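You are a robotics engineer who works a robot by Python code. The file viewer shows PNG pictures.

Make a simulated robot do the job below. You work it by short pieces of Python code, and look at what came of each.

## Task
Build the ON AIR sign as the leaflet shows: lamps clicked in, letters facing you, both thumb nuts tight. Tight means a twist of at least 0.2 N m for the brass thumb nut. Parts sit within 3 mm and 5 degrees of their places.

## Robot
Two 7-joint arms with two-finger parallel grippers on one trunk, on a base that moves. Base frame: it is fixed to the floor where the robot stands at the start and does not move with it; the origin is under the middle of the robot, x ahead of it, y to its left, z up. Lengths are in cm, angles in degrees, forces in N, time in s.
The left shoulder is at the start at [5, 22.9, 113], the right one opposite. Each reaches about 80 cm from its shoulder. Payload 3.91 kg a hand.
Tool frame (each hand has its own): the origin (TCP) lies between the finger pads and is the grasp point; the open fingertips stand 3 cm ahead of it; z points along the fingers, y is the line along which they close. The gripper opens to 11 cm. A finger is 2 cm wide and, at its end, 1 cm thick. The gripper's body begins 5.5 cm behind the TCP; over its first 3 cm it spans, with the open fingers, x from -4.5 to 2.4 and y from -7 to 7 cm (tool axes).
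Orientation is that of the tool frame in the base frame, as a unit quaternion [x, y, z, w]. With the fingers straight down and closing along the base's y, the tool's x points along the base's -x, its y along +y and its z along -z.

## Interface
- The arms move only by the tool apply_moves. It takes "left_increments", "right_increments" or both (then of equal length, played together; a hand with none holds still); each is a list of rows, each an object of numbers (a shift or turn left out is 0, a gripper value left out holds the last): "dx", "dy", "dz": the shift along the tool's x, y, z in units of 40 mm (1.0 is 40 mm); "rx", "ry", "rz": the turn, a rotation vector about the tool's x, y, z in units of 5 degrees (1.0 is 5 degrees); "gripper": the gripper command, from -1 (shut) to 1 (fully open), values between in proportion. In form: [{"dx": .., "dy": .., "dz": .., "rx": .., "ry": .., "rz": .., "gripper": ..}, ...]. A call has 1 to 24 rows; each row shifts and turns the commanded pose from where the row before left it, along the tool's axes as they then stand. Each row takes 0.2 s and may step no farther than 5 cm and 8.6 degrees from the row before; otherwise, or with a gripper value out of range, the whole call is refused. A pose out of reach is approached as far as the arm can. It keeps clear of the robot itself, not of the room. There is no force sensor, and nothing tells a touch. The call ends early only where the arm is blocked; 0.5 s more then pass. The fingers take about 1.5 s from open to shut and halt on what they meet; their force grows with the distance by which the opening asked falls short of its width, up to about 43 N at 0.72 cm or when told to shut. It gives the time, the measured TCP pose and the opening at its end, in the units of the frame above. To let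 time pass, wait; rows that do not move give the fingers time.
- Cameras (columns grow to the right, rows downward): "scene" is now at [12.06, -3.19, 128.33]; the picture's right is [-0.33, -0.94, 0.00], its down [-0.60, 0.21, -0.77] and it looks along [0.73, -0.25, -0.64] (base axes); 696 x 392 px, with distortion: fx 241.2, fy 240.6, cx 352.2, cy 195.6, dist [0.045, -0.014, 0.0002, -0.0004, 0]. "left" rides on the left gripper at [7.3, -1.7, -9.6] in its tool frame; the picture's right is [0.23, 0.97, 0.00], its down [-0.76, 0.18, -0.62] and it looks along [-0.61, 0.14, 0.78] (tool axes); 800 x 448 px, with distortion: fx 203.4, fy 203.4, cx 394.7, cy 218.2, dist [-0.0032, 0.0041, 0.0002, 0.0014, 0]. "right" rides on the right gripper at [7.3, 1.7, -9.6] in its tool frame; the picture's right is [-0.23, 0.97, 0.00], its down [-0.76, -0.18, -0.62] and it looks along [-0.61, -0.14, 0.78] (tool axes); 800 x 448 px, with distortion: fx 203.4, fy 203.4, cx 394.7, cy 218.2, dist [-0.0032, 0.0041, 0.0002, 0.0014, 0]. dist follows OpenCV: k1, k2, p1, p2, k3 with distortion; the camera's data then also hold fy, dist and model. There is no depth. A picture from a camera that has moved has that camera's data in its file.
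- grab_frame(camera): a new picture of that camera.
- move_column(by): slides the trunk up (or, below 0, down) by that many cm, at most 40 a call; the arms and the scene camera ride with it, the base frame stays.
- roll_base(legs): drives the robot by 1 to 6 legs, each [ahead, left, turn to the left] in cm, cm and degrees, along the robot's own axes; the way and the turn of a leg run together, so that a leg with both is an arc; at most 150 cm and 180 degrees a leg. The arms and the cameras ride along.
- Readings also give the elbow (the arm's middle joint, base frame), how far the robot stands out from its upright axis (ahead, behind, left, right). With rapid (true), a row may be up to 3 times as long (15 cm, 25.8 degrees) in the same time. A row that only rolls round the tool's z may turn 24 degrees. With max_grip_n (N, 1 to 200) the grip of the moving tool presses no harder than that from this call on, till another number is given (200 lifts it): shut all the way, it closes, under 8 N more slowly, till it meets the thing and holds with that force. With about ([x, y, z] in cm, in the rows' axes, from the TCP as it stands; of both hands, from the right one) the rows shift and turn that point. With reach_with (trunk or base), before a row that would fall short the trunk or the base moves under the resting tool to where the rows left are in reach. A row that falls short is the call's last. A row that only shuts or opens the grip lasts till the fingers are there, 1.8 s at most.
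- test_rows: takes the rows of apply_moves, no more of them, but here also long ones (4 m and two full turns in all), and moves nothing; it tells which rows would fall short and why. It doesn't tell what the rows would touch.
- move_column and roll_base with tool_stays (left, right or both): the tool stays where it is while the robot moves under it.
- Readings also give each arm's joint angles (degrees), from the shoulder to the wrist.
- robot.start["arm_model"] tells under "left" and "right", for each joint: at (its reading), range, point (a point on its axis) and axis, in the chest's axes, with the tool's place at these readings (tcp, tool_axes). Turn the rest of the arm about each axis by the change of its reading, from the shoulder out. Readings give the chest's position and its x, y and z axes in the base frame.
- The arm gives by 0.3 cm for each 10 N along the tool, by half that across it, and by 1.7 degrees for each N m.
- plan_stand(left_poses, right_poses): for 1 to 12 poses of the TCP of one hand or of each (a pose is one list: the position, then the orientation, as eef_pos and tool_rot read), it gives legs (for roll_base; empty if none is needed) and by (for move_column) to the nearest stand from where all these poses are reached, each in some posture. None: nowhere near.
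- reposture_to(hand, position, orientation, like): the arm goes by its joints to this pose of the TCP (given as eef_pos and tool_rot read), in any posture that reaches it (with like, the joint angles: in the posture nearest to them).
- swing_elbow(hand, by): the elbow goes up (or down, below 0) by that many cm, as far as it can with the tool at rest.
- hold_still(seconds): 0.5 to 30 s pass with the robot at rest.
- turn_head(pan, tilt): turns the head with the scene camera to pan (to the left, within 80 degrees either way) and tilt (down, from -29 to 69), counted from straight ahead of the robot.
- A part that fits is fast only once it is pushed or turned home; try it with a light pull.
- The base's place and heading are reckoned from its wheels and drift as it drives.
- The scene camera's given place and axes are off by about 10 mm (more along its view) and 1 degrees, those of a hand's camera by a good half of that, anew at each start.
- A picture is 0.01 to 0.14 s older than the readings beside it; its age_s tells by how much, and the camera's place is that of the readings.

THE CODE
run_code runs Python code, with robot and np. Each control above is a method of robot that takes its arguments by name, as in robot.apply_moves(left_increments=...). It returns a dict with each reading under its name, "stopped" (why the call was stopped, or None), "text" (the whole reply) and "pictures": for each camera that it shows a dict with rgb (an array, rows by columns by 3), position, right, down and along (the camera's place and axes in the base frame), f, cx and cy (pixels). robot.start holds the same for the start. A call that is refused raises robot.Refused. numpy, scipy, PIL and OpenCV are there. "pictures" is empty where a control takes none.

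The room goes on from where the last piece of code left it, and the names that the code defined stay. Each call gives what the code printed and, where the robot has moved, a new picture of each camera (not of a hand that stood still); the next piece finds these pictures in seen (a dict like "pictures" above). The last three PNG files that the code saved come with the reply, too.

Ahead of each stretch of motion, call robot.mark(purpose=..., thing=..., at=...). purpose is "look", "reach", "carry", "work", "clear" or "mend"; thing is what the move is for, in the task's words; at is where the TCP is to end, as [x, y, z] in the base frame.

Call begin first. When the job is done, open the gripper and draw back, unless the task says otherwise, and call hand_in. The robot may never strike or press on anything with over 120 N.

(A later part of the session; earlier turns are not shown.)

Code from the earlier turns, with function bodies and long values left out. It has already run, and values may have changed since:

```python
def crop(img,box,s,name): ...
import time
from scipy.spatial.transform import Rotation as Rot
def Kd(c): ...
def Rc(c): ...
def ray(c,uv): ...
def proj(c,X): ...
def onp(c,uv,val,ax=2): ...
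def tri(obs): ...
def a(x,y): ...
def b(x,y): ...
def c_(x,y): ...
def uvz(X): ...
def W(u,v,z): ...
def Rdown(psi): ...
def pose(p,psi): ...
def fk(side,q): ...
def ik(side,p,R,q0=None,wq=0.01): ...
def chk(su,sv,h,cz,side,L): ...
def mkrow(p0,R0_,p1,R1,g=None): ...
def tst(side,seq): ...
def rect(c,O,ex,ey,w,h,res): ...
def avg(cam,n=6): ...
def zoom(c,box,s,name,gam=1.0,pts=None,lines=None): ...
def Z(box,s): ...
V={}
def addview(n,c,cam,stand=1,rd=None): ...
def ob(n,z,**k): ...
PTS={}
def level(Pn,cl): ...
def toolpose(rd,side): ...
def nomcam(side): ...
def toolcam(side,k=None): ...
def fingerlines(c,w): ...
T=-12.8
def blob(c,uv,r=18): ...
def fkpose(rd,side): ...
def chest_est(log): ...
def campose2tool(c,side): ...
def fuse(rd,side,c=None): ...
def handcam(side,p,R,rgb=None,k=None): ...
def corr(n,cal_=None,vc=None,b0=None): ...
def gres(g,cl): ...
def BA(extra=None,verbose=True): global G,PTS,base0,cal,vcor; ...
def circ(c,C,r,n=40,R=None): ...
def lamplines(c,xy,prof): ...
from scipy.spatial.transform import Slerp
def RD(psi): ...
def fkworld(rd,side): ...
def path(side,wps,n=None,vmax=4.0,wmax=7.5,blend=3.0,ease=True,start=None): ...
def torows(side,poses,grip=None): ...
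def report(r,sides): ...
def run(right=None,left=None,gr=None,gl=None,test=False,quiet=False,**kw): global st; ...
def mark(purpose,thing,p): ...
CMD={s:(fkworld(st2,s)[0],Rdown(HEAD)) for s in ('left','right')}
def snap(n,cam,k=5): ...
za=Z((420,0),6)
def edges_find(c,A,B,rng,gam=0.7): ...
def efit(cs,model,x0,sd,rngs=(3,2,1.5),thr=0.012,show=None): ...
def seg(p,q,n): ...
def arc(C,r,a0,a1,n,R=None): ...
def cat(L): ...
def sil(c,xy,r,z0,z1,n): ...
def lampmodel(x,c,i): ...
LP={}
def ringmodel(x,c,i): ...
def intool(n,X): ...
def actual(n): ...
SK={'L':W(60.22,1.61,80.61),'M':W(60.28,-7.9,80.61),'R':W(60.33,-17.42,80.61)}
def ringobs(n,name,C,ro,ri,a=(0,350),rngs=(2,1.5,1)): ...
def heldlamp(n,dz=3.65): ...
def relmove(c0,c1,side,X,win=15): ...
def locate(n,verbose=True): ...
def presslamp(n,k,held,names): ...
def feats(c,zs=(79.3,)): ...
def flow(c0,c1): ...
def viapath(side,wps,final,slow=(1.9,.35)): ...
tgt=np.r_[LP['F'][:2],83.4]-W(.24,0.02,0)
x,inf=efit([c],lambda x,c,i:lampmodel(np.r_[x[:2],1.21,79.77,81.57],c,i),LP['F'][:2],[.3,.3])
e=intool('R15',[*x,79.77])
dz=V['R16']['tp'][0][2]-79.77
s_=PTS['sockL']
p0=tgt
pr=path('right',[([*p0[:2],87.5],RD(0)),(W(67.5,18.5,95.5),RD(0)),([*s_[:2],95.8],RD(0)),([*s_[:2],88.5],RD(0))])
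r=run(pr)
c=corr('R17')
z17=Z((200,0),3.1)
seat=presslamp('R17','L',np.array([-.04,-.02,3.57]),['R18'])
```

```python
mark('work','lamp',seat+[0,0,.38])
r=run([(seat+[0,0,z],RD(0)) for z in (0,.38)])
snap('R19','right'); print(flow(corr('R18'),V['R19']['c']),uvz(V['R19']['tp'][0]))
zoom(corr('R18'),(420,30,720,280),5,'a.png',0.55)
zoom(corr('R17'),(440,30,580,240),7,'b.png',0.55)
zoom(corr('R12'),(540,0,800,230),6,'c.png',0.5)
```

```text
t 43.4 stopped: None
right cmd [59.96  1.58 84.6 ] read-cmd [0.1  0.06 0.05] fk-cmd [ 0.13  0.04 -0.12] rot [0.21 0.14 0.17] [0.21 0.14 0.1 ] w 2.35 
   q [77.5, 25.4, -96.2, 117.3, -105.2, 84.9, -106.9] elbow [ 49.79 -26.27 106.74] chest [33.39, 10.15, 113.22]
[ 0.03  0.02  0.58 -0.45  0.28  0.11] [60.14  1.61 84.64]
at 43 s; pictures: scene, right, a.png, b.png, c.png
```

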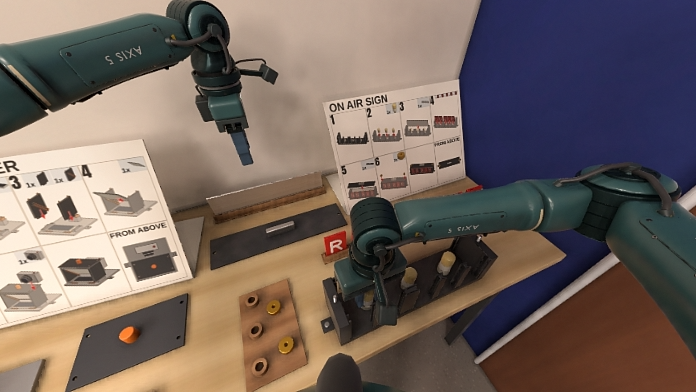

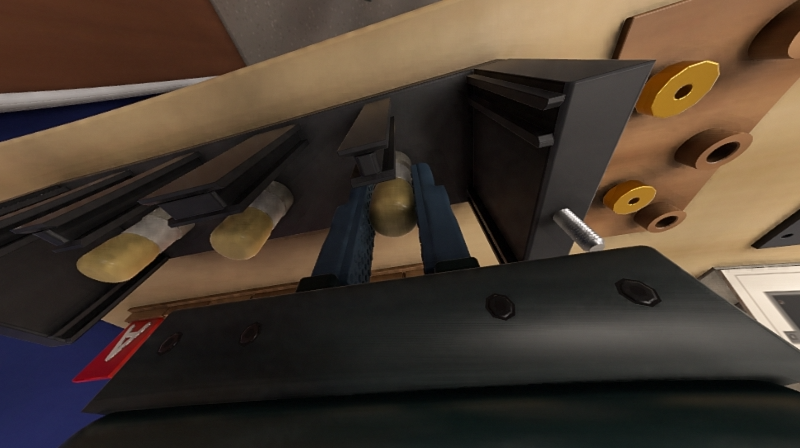

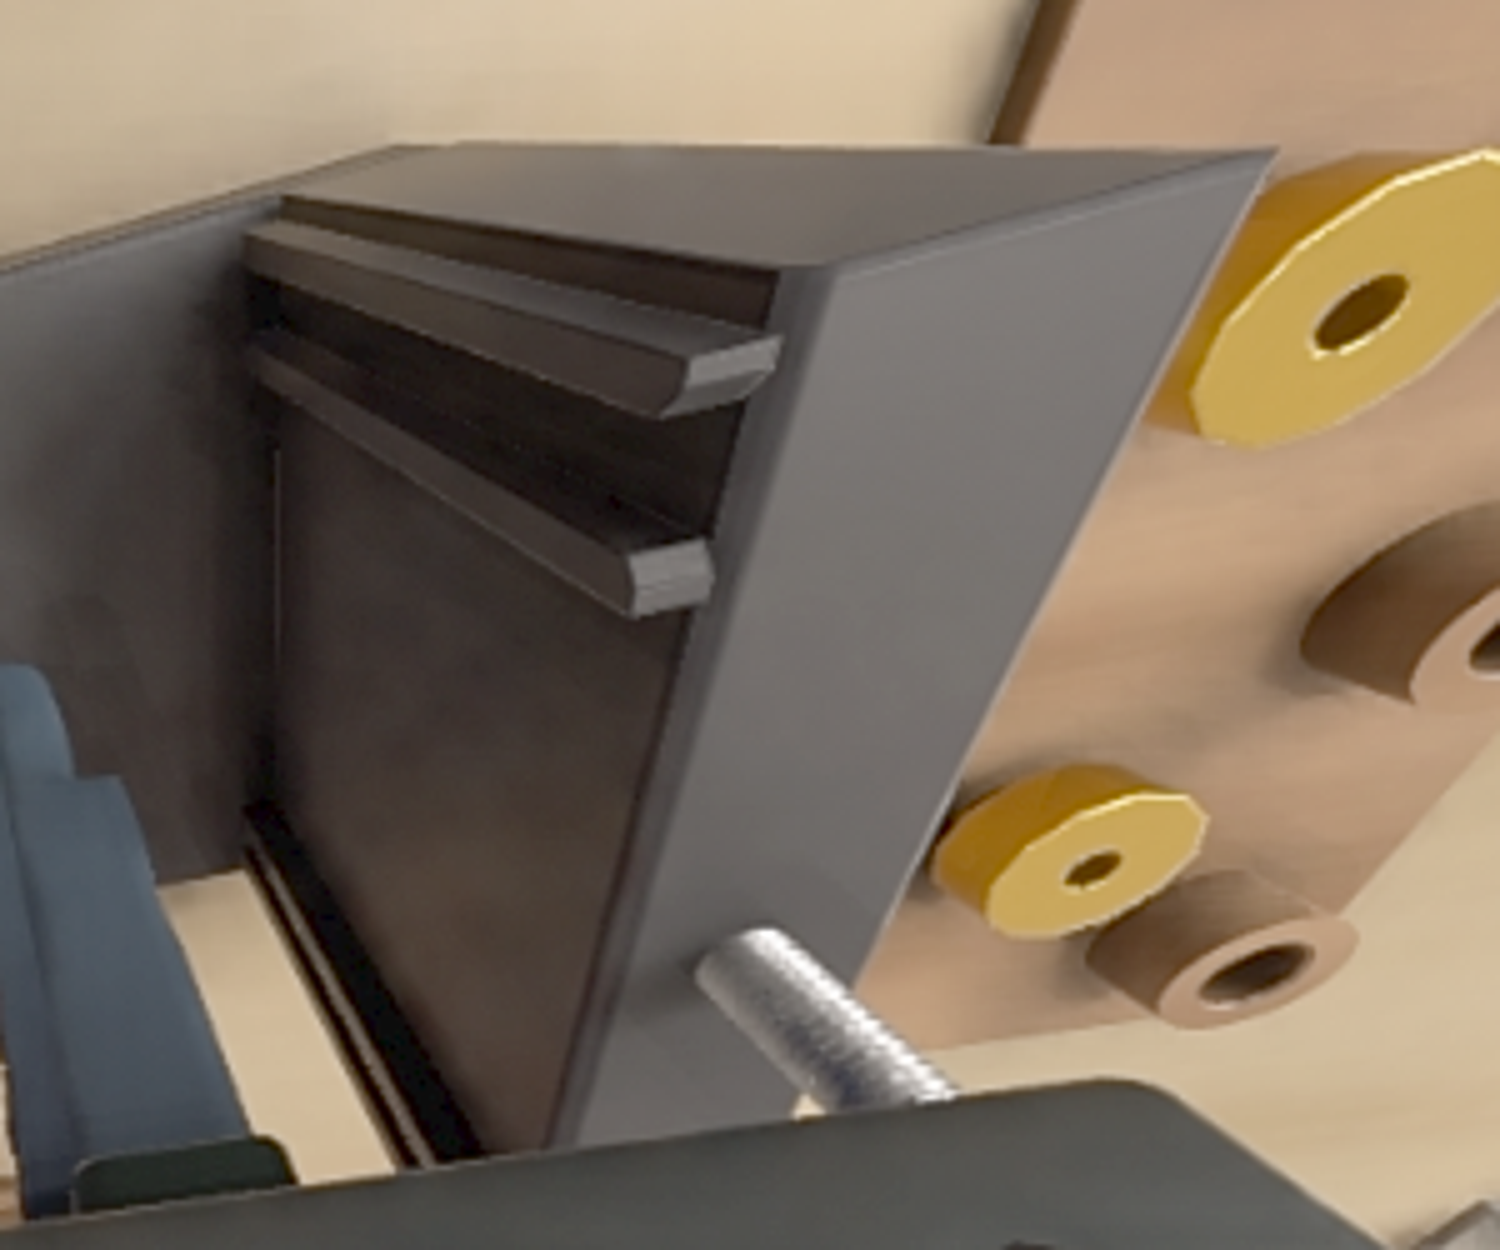

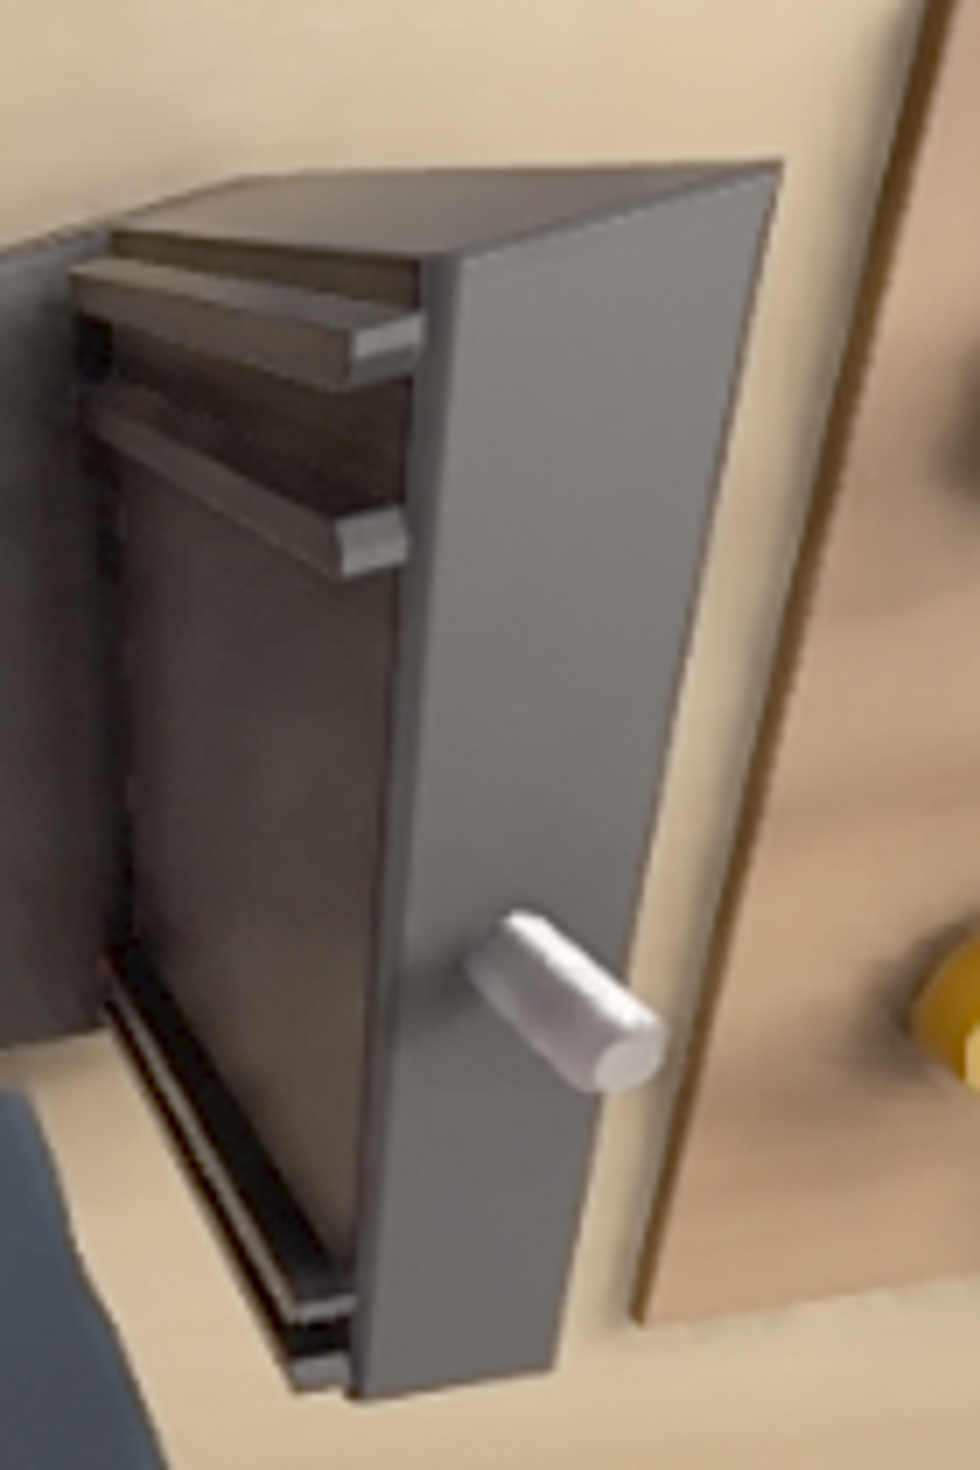

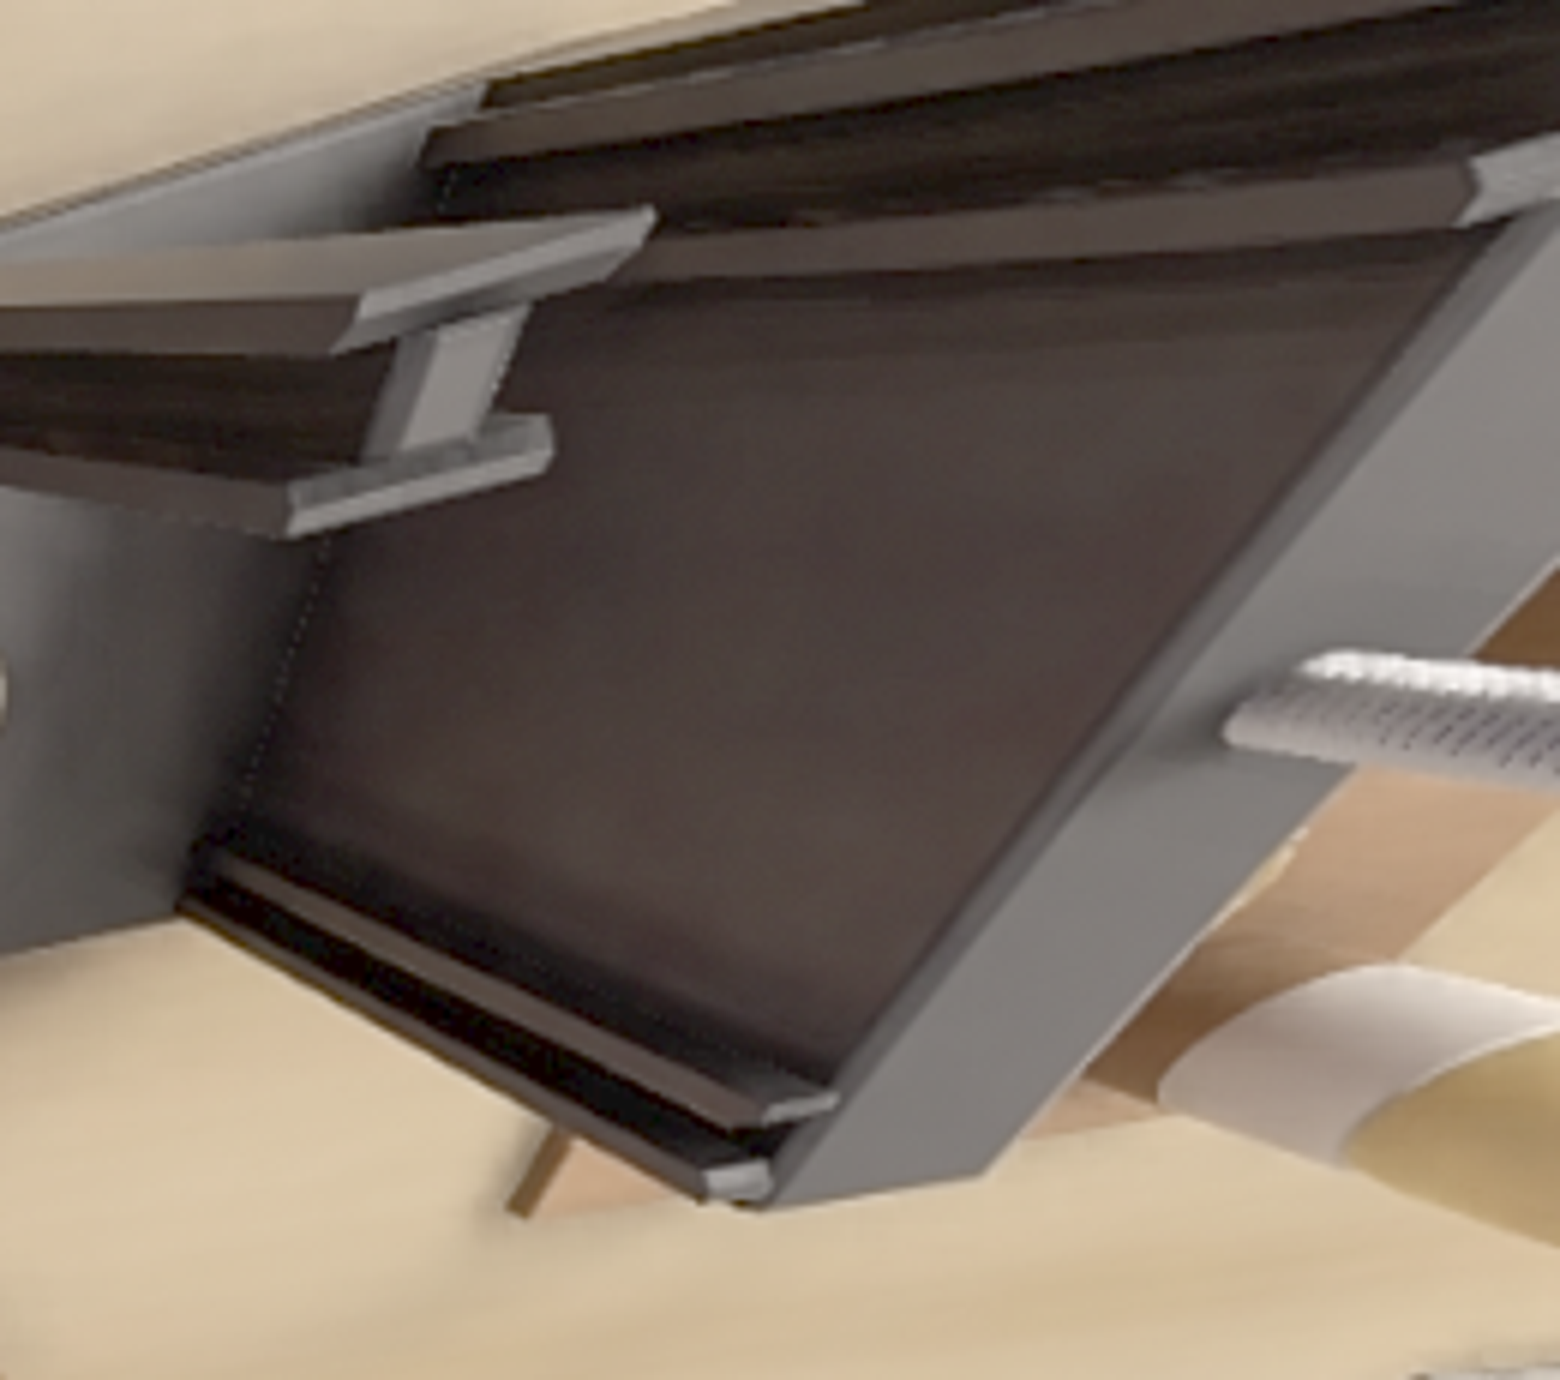

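```python
seat=seat+W(.06,0,0)
mark('mend','lamp',seat)
r=run([(seat+[0,0,z],RD(0)) for z in (1.2,2.0,2.0,1.4,.9,.45,.1,-.25,-.55,-.8)])
snap('R20','right'); print(uvz(V['R20']['tp'][0]),flow(corr('R18'),V['R20']['c']))
def lamptop(c):
    g=c['rgb'][225:250,388:400].astype(float).mean(1); y=(g[:,0]+g[:,1])/2-g[:,2]*1.0; L=g.mean(1); return np.round(L[6:18])
print(lamptop(V['R18']['c']),lamptop(V['R20']['c']))
```

```text
t 45.5 stopped: None
right cmd [60.02  1.58 83.42] read-cmd [0.13 0.02 0.65] fk-cmd [0.11 0.02 0.56] rot [0.11 0.01 0.28] [0.1  0.12 0.16] w 2.35 
   q [77.0, 25.3, -96.6, 116.9, -105.9, 84.6, -107.1] elbow [ 49.77 -26.36 106.53] chest [33.33, 10.19, 113.25]
[60.21  1.57 84.1 ] [-0.    0.01 -0.01 -0.02 -0.02 -0.04]
[ 58.  60.  62.  64.  68.  82. 105. 107. 107. 108. 109. 110.] [ 60.  62.  64.  66.  70.  84. 106. 108. 108. 110. 111. 113.]
at 46 s; pictures: scene, right
```

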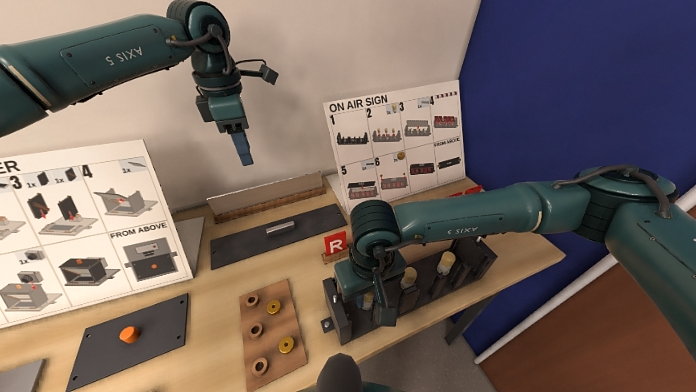

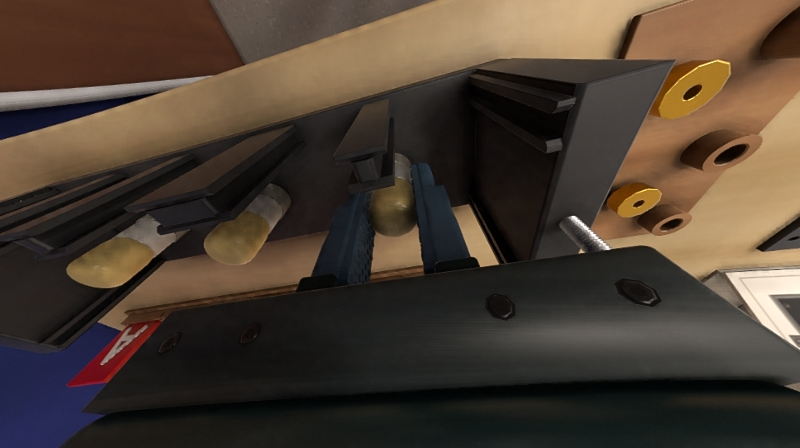

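```python
q=np.r_[seat[:2],84.34]
mark('work','lamp',q)
r=run([(np.r_[seat[:2],84.05],RD(0)),(q,RD(0))])
snap('R21','right'); print(uvz(V['R21']['tp'][0]),flow(corr('R20'),V['R21']['c']),lamptop(V['R21']['c']))
print('R18->R19',flow(corr('R18'),V['R19']['c']))
```

```text
t 46.1 stopped: None
right cmd [60.02  1.58 84.34] read-cmd [ 0.13  0.02 -0.26] fk-cmd [ 0.1   0.06 -0.17] rot [0.11 0.01 0.28] [ 0.1  -0.1   0.13] w 2.35 
   q [77.2, 25.3, -96.5, 117.2, -105.9, 84.7, -106.8] elbow [ 49.99 -26.61 106.5 ] chest [33.38, 10.02, 113.22]
[60.21  1.57 84.11] [ 0.01  0.03  0.01 -0.1   0.06 -0.01] [ 61.  63.  65.  67.  71.  86. 111. 112. 112. 113. 114. 116.]
R18->R19 [ 0.03  0.02  0.58 -0.45  0.28  0.11]
at 46 s; pictures: scene
```

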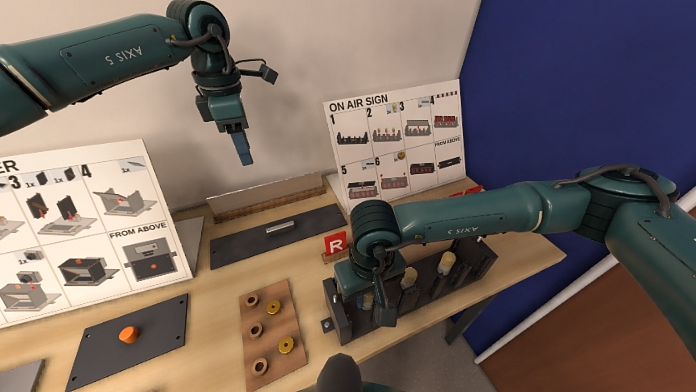

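```python
zoom(corr('R6'),(215,90,445,290),6.5,'a.png',0.55)
zoom(corr('R12'),(60,100,350,300),5.3,'b.png',0.55)
zoom(corr('R6'),(430,0,800,160),4.2,'c.png',0.55)
```

```text
at 46 s; pictures: a.png, b.png, c.png
```

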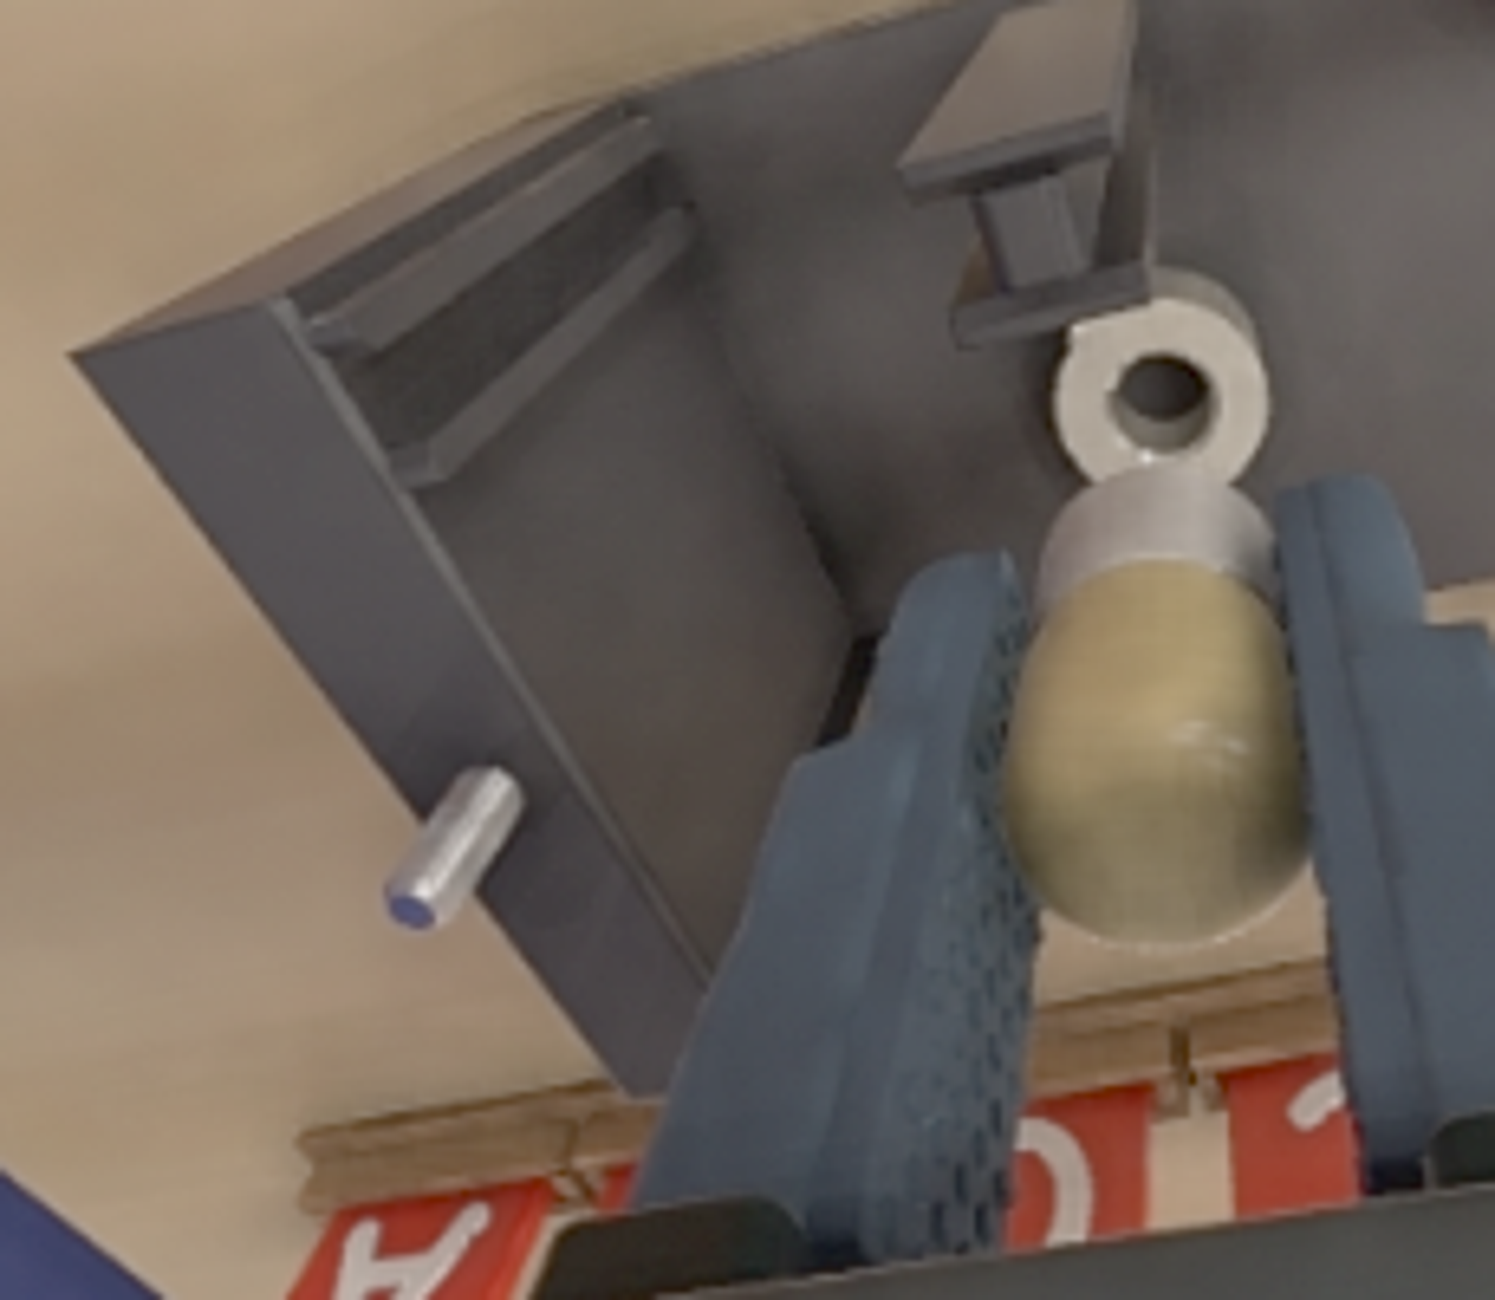

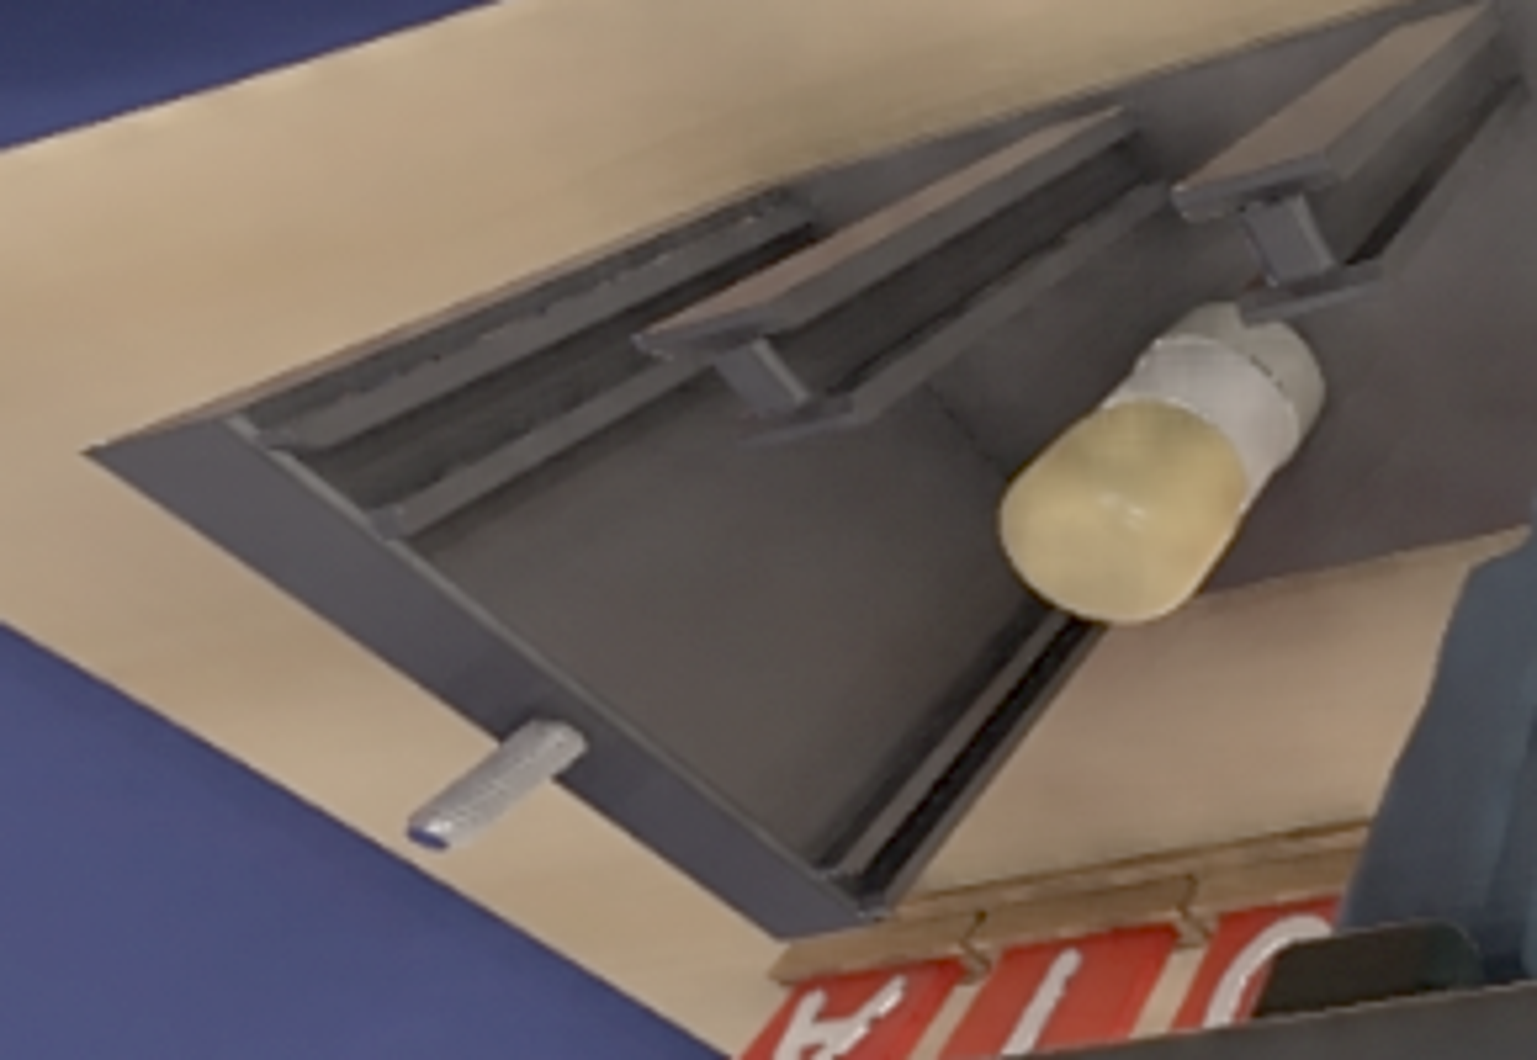

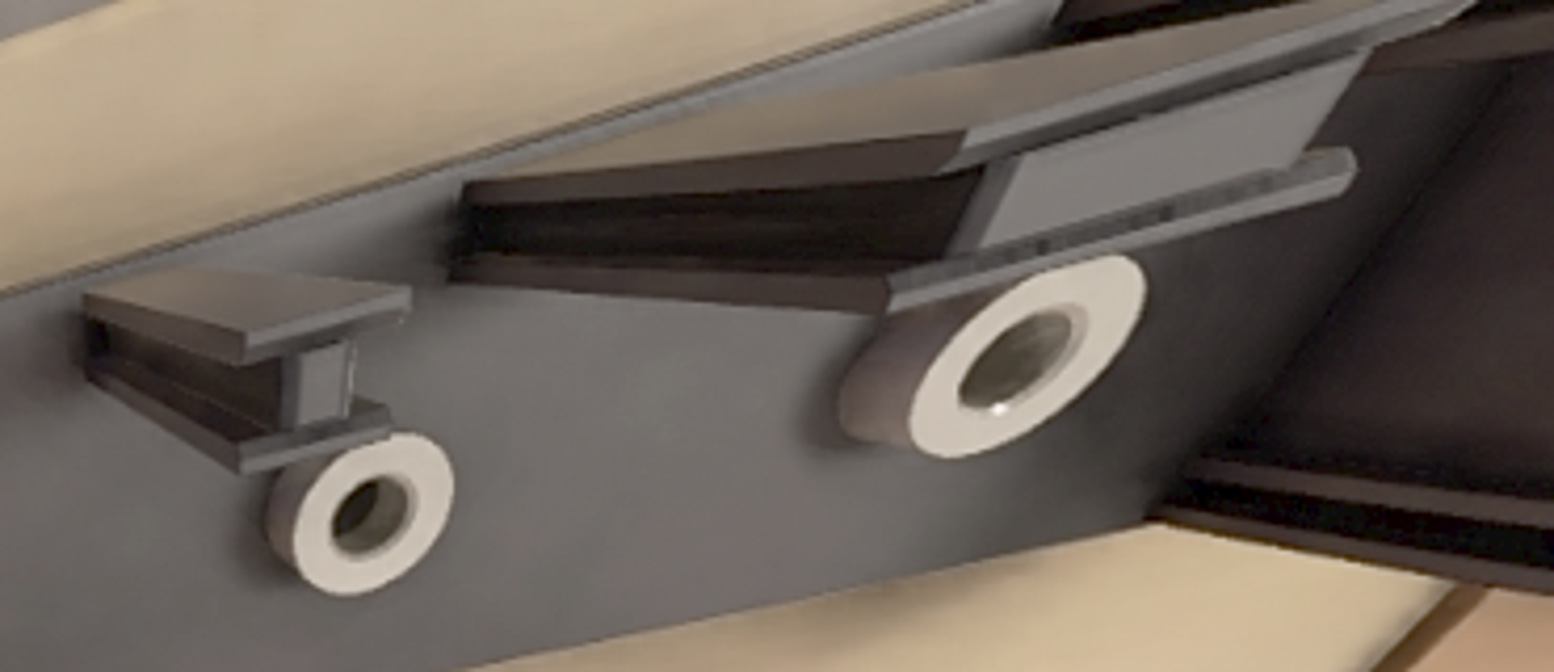

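```python
ob('R6',Z((215,90),6.5),P4FR=(898,165),P4FL=(1112,112),P4BR=(957,347),P4BL=(1149,299),wROF=(66,354),wROB=(629,1097),studR=(411,909))
ob('R6',Z((430,0),4.2),P3FR=(245,334),P3FL=(411,286),P3BR=(240,476),P3BL=(389,436),P2FR=(967,130),P2BR=(886,314),P2BL=(1341,192))
ob('R12',Z((60,100),5.3),wROF=(79,454),wROB=(781,941),studR=(426,836),P3FR=(1172,188),P3FL=(1326,149),P3BR=(1245,324),P3BL=(1381,291),P4FR=(633,341))
ob('R12',Z((200,40),3.9),P2FR=(787,249),P2FL=(1087,165),P2BR=(807,364),P2BL=(1082,298))
ob('R12',Z((540,0),6),P1FR=(362,294),P1FL=(657,205),P1BR=(287,538),P1BL=(548,467),wLOB=(986,1171),gLa=(763,1104),gLb=(707,1197))
ob('R17',Z((440,30),7),wLOF=(782,158),wLOB=(555,1368),studL=(628,1063),fLa=(352,334),fLb=(343,577),gLa=(297,1303),gLb=(297,1392))
ob('R17',z17,P1FR=(473,353),P1FL=(575,327),P1BR=(501,443),P1BL=(595,422),P2FR=(31,477),P2FL=(214,426),P2BR=(84,545))
ob('R18',Z((420,30),5),wLOF=(1280,146),fLa=(694,360),fLb=(637,617),nutN=(1361,314),nutF=(1093,871))
ob('R3',za,P1FR=(214,458),P1FL=(328,423),P1BR=(220,563),P1BL=(328,536),fLa=(684,314),fLb=(668,441),gLa=(597,879),gLb=(594,938))
ob('R7',Z((300,90),6),P4FR=(183,402),P4FL=(484,324),P4BR=(279,621),P4BL=(547,565))
ob('R13',Z((300,90),6),P2FR=(610,303),P2BR=(665,548)); print(ringobs('R13','sockL',PTS['sockL'],1.32,.65))
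for n,ks in (('R3','NF'),('R17','NF'),('R10','N'),('R15','F'),('L3','NF'),('L2','F'),('R2','F'),('R4','F')):
    for k in ks:
        C=PTS['nut'+k]; c=corr(n)
        x,inf=efit([c],lambda x,c,i:arc([x[0],x[1],C[2]],x[2],0,345,24),[C[0],C[1],.31],[.3,.3,.03],rngs=(2.5,1.5,1))
        new=proj(c,[x[0],x[1],C[2]])[0]; print(n,k,uvz(np.r_[x[:2],C[2]]),x[2:],inf['mad'],new-V[n]['obs'].get('nut'+k,new))
        if n in('R10','R15','R17','R3'): V[n]['obs']['nut'+k]=new
def level(Pn,cl):
    out=[]
    for g in (['lidFL','lidBL','lidFR','lidBR','holeL','holeR'],['sockL','sockM','sockR'],['nutN','nutF'],['matFR','matFL','matBR'],['wROF','wROB','wLOB','wLOF'],['studL','studR'],['panelTL','panelTR'],['R_TL','R_TR','A_TR'],['P%d%s'%(i,s) for i in (1,2,3,4) for s in('FL','FR','BL','BR')]):
        z=np.array([Pn[a][2] for a in g if a in Pn]); out+=list((z-z.mean())/0.03)
    return out
t0=time.time();BA(level);print(time.time()-t0)
for k,p in sorted(PTS.items()): print(k,uvz(p))
```

```text
(array([60.24,  1.64, 80.64]), array([1.31, 0.68]), 0.08)
R3 N [59.24 17.85 79.9 ] [0.32] 0.07 [0.2  0.57]
R3 F [66.71 18.8  79.92] [0.3] 0.05 [0.28 0.05]
R17 N [59.26 17.83 79.9 ] [0.32] 0.08 [-0.15 -0.21]
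R17 F [66.71 18.78 79.92] [0.3] 0.08 [0.29 0.21]
R10 N [59.26 17.72 79.9 ] [0.32] 0.13 [0. 0.]
R15 F [66.66 18.73 79.92] [0.32] 0.09 [0. 0.]
L3 N [59.13 17.84 79.9 ] [0.3] 0.04 [0.1  0.23]
L3 F [66.61 18.79 79.92] [0.31] 0.03 [0.21 0.18]
L2 F [66.64 18.76 79.92] [0.32] 0.07 [ 0.25 -0.02]
R2 F [66.68 18.76 79.92] [0.31] 0.07 [-0.05  0.17]
R4 F [66.68 18.75 79.92] [0.3] 0.11 [0.06 0.12]
S0 rms 0.34 [-0.01  0.   -0.01  0.01  0.04 -0.03] {'screwL': [1.0, 0.0]}
R0 rms 0.35 [-0.02  0.02  0.04  0.03  0.    0.05] {'lidFR': [1.3, -0.1]}
L0 rms 0.41 [ 0.03 -0.03  0.02  0.02 -0.04  0.01] {}
S2 rms 0.34 [ 0.01 -0.01  0.01 -0.01 -0.03  0.03] {'matFR': [-0.1, -0.8], 'tableC': [-0.0, -0.9]}
R2 rms 0.32 [ 0.   -0.01 -0.01 -0.02  0.    0.01] {'R_TL': [1.1, 0.2]}
L2 rms 0.27 [-0.01 -0.01  0.   -0.06  0.02 -0.09] {}
R3 rms 0.29 [-0.03 -0.    0.01 -0.04  0.03 -0.03] {'fLa': [0.0, 0.9]}
L3 rms 0.27 [-0.    0.    0.04 -0.    0.05  0.06] {}
R4 rms 0.20 [ 0.02 -0.04 -0.01  0.01  0.01  0.01] {}
R6 rms 0.25 [-0.01  0.07 -0.04 -0.03 -0.03  0.04] {}
R7 rms 0.14 [ 0.02  0.07 -0.03 -0.    0.   -0.01] {}
R10 rms 0.05 [-0.02  0.03 -0.02  0.   -0.   -0.01] {}
R12 rms 0.23 [ 0.03 -0.06  0.01  0.05 -0.04 -0.12] {}
R13 rms 0.25 [-0.02 -0.   -0.02 -0.01 -0.01 -0.02] {}
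R15 rms 0.01 [ 0. -0.  0. -0.  0.  0.] {}
R17 rms 0.30 [ 0.02 -0.02  0.03  0.02  0.03  0.05] {}
R18 rms 0.12 [ 0.   -0.01 -0.02 -0.02  0.06  0.04] {}
scene [ 0.05 -0.67 -0.12 -1.2   0.13 -0.01] sd [0.1  0.17 0.12 0.14 0.1  0.08]
right [ 0.12  0.11  1.78 -0.3  -0.12  0.1 ] sd [0.01 0.07 0.11 0.08 0.05 0.05]
left [ 0.13 -0.39 -0.01 -0.36  0.29 -0.11] sd [0.02 0.08 0.11 0.08 0.07 0.06]
base0 [ 0.49 -0.51  1.15] G [ 2.3   2.54  4.64 -6.45  0.95  0.12  2.97] sd [0.04 0.02 0.04 0.13 0.01 0.02 0.12]
gres [-0.01  0.02 -0.1  -0.07 -0.01 -0.02  0.05 -0.12  0.06  0.   -0.02  0.14 -0.13  0.2  -0.1  -0.08 -0.27 -0.21  0.22 -0.49  0.12  0.5   0.02  1.85  0.11 -0.18
 -0.09 -0.2   0.26 -0.41  0.22 -0.36 -0.12  0.45 -0.21  0.14  0.43  0.13  0.12  0.01 -0.17 -0.52 -0.32 -0.25  0.15 -0.11]
7.6355438232421875
A_TR [ 74.   -38.97  86.07]
P1BL [57.12  2.35 87.01]
P1BR [57.13  0.88 86.98]
P1FL [55.84  2.37 86.97]
P1FR [55.86  0.88 86.96]
P2BL [57.15 -3.44 86.99]
P2BR [57.15 -6.59 86.97]
P2FL [55.9  -3.36 86.85]
P2FR [55.91 -6.58 86.95]
P3BL [ 57.16 -10.93  86.99]
P3BR [ 57.2  -12.37  86.96]
P3FL [ 55.92 -10.88  86.92]
P3FR [ 55.93 -12.37  86.93]
P4BL [ 57.2  -16.67  86.97]
P4BR [ 57.21 -18.15  86.97]
P4FL [ 55.95 -16.65  86.96]
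P4FR [ 55.96 -18.14  86.98]
R_TL [73.88  5.44 86.1 ]
R_TR [73.91  0.55 86.07]
fLa [55.83  6.61 87.06]
fLb [57.1   6.65 87.04]
gLa [63.02  6.61 86.91]
gLb [64.03  6.63 86.96]
holeL [85.83 29.66 78.41]
holeR [86.   -2.18 78.42]
leafBL [84.62 -4.2  78.54]
lidBL [90.07 30.56 78.42]
lidBR [90.21 -2.99 78.41]
lidFL [81.42 30.41 78.41]
lidFR [81.61 -3.13 78.41]
matBR [72.35 15.28 78.36]
matFL [55.39 25.03 78.33]
matFR [55.49 15.11 78.31]
nutF [66.66 18.73 79.94]
nutN [59.22 17.78 79.93]
panelTL [97.16 28.64 86.  ]
panelTR [97.15 -1.13 86.  ]
screwL [59.93 10.09 78.44]
sockL [60.2   1.59 80.66]
sockM [60.25 -7.89 80.69]
sockR [ 60.29 -17.36  80.69]
studL [59.99  8.01 88.57]
studR [ 60.08 -23.7   88.65]
tableC [ 52.9  -48.12  77.69]
tpBR [77.34 34.69 78.55]
wLOB [64.24  8.85 86.99]
wLOF [55.58  8.8  86.97]
wROB [ 64.49 -24.57  86.94]
wROF [ 55.75 -24.61  86.98]
at 46 s; pictures: none, as the robot has not moved
```

```python
c=corr('L3')
for p in [(289.5,3),(296,110),(303,228)]: print('table back',uvz(onp(c,p,77.9)))
c2=corr('L2')
for p in [(345,238),(525,223),(584,215)]: print('table back L2',uvz(onp(c2,p,77.9)))
def Wl(*P_): return np.array([W(*p) for p in P_])
def boxlines(c,u0,u1,v0,v1,z0,z1):
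    L=[Wl((u0,v0,z),(u1,v0,z),(u1,v1,z),(u0,v1,z),(u0,v0,z)) for z in (z0,z1)]+[Wl((u,v,z0),(u,v,z1)) for u in (u0,u1) for v in (v0,v1)]
    out=[]
    for l in L:
        pts=np.vstack([np.linspace(l[i],l[i+1],12) for i in range(len(l)-1)]); Y=(pts-c['position'])@Rc(c)
        pts=pts[Y[:,2]>.35*np.linalg.norm(Y,axis=1)]
        if len(pts)>1: out.append(proj(c,pts))
    return out
zoom(c,(280,0,400,230),6,'a.png',0.8,lines=boxlines(c,97.0,97.3,-1.1,28.6,78.5,86.0))
zoom(c2,(350,180,550,250),7.5,'b.png',0.8,lines=boxlines(c2,97.0,97.3,-1.1,28.6,78.5,86.0))
c3=corr('S2'); zoom(c3,(195,160,340,235),10,'c.png',0.8,lines=boxlines(c3,97.0,97.3,-1.1,28.6,78.5,86.0))
X,e=tri([(corr('S3'),(322.3,100.5)),(corr('S0'),a(594,62))]); print('leaf TL',uvz(X),e)
X,e=tri([(corr('S2'),(458.7,78.5)),(corr('L2'),(79,352))]); print('leaf TR',uvz(X),e)
X,e=tri([(corr('S2'),(141.5,137.5)),(corr('L2'),(637,307))]); print('leaf2 TR',uvz(X),e)
```

```text
table back [104.77   6.85  77.9 ]
table back [104.71  18.36  77.9 ]
table back [104.57  42.95  77.9 ]
table back L2 [105.43 -10.56  77.9 ]
table back L2 [105.59  35.44  77.9 ]
table back L2 [104.61  48.81  77.9 ]
leaf TL [100.5   -4.4  104.24] [array([-0.1,  0.4]), array([ 0.1, -0.3])]
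leaf TR [ 99.42 -45.8  104.62] [array([-0. , -0.2]), array([ 0.2, -0.3])]
leaf2 TR [ 95.71  32.58 104.48] [array([0.1, 0.3]), array([0.3, 0.4])]
at 46 s; pictures: a.png, b.png, c.png
```

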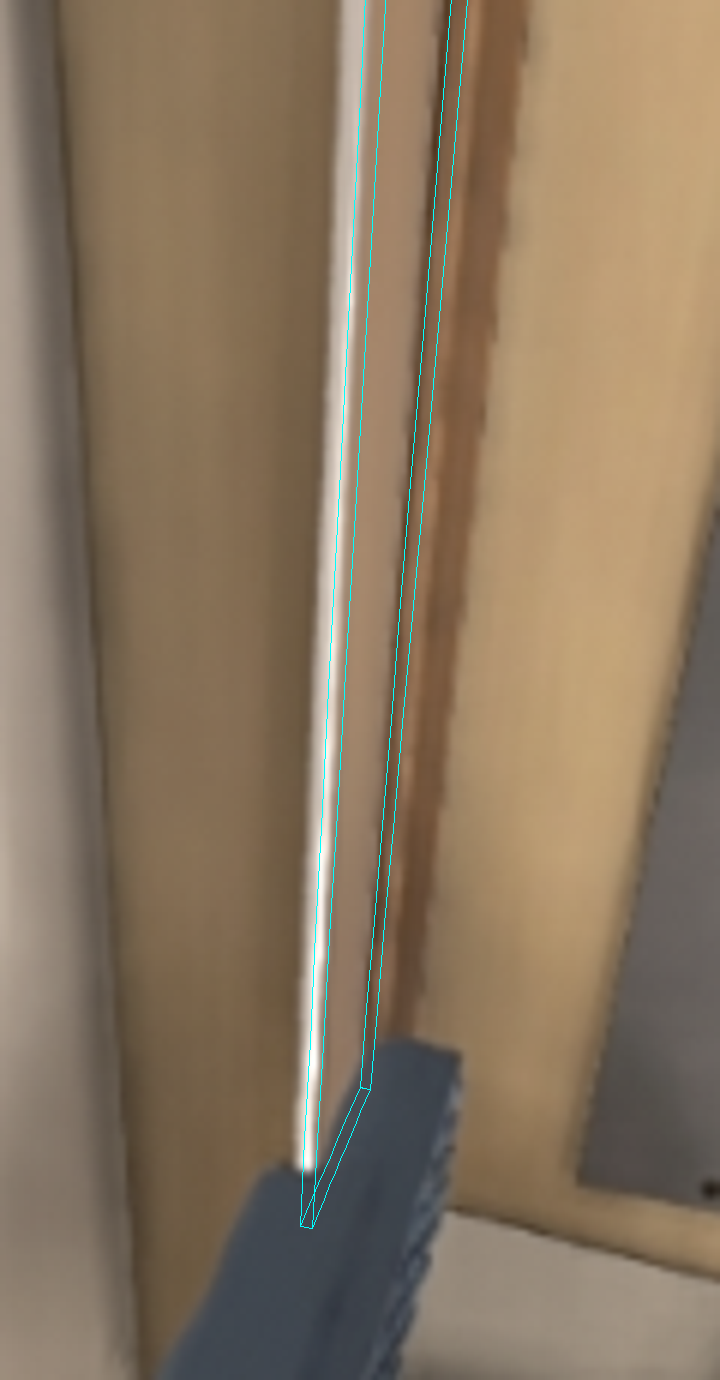

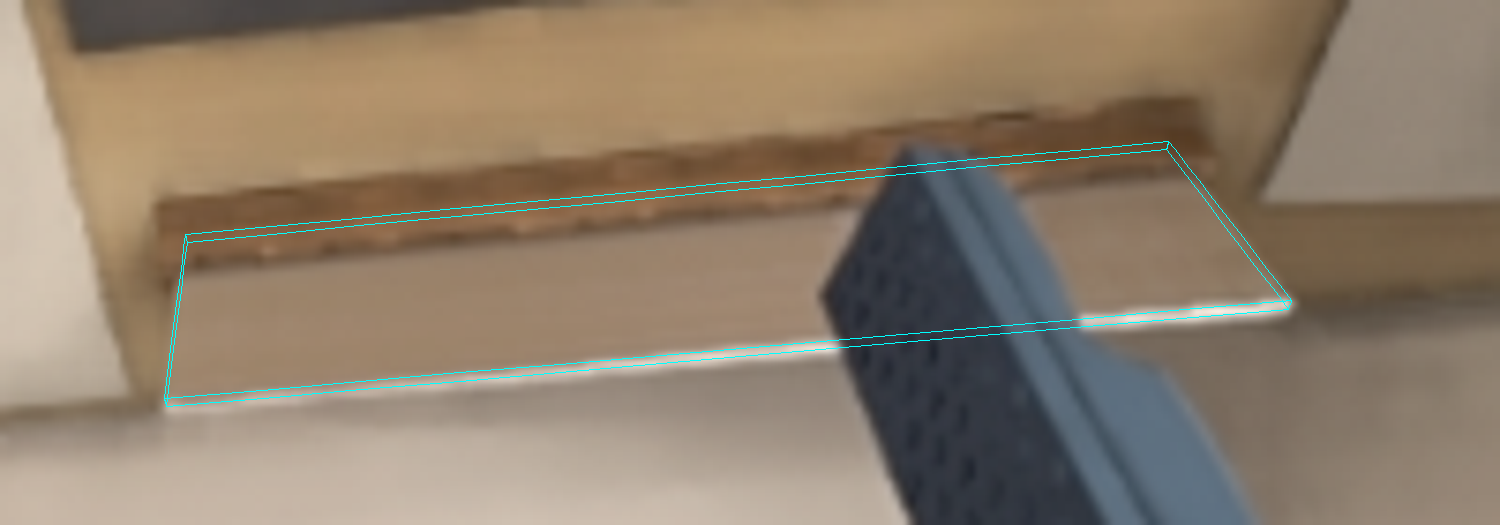

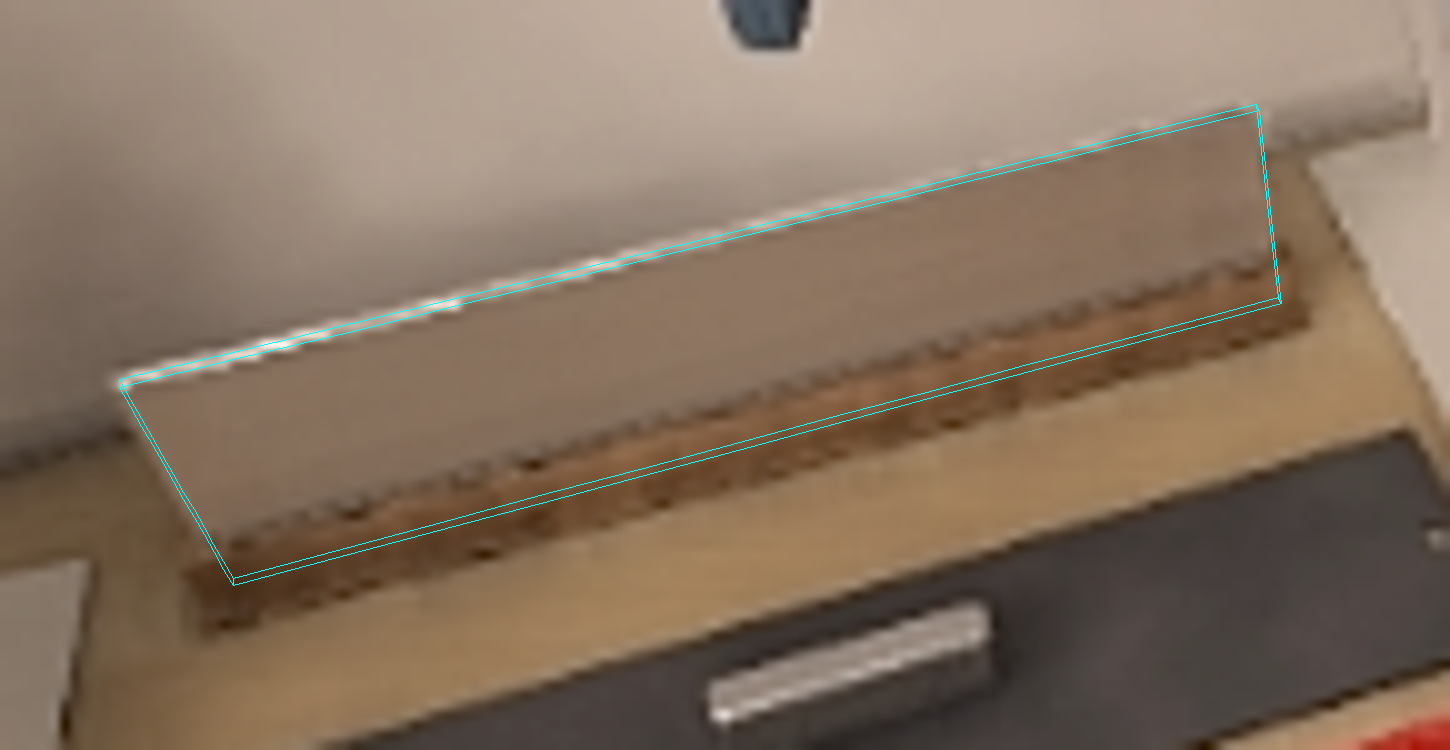

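```python
zoom(corr('L2'),(0,280,200,448),5,'a.png',0.8)
zoom(corr('S2'),(420,0,520,110),8,'b.png',0.8)
T0=T
def RS(psi): return RD(psi+0.3)
pl=path('left',[(W(97.35,13.8,96),RS(90)),(W(97.35,13.8,90.5),RS(90))])
p0=CMD['right'][0]
pr=path('right',[([*p0[:2],92],RD(0)),(W(62,-5,97),RD(0)),(W(68,-32,100),RD(0))])
run(pr,pl,4.3,2.5,test=True)
run([pr[-1]]*6,[(W(97.35,13.8,z),RS(90)) for z in (96,86.5,91)]+[(W(90,11,97.5),RS(90)),(W(63.6,-7.9,97.5),RS(90)),(W(63.6,-7.9,87),RS(90))],test=True)
```

```text
13 rows every row is in reach
6 rows every row is in reach
at 46 s; pictures: scene, a.png, b.png
```

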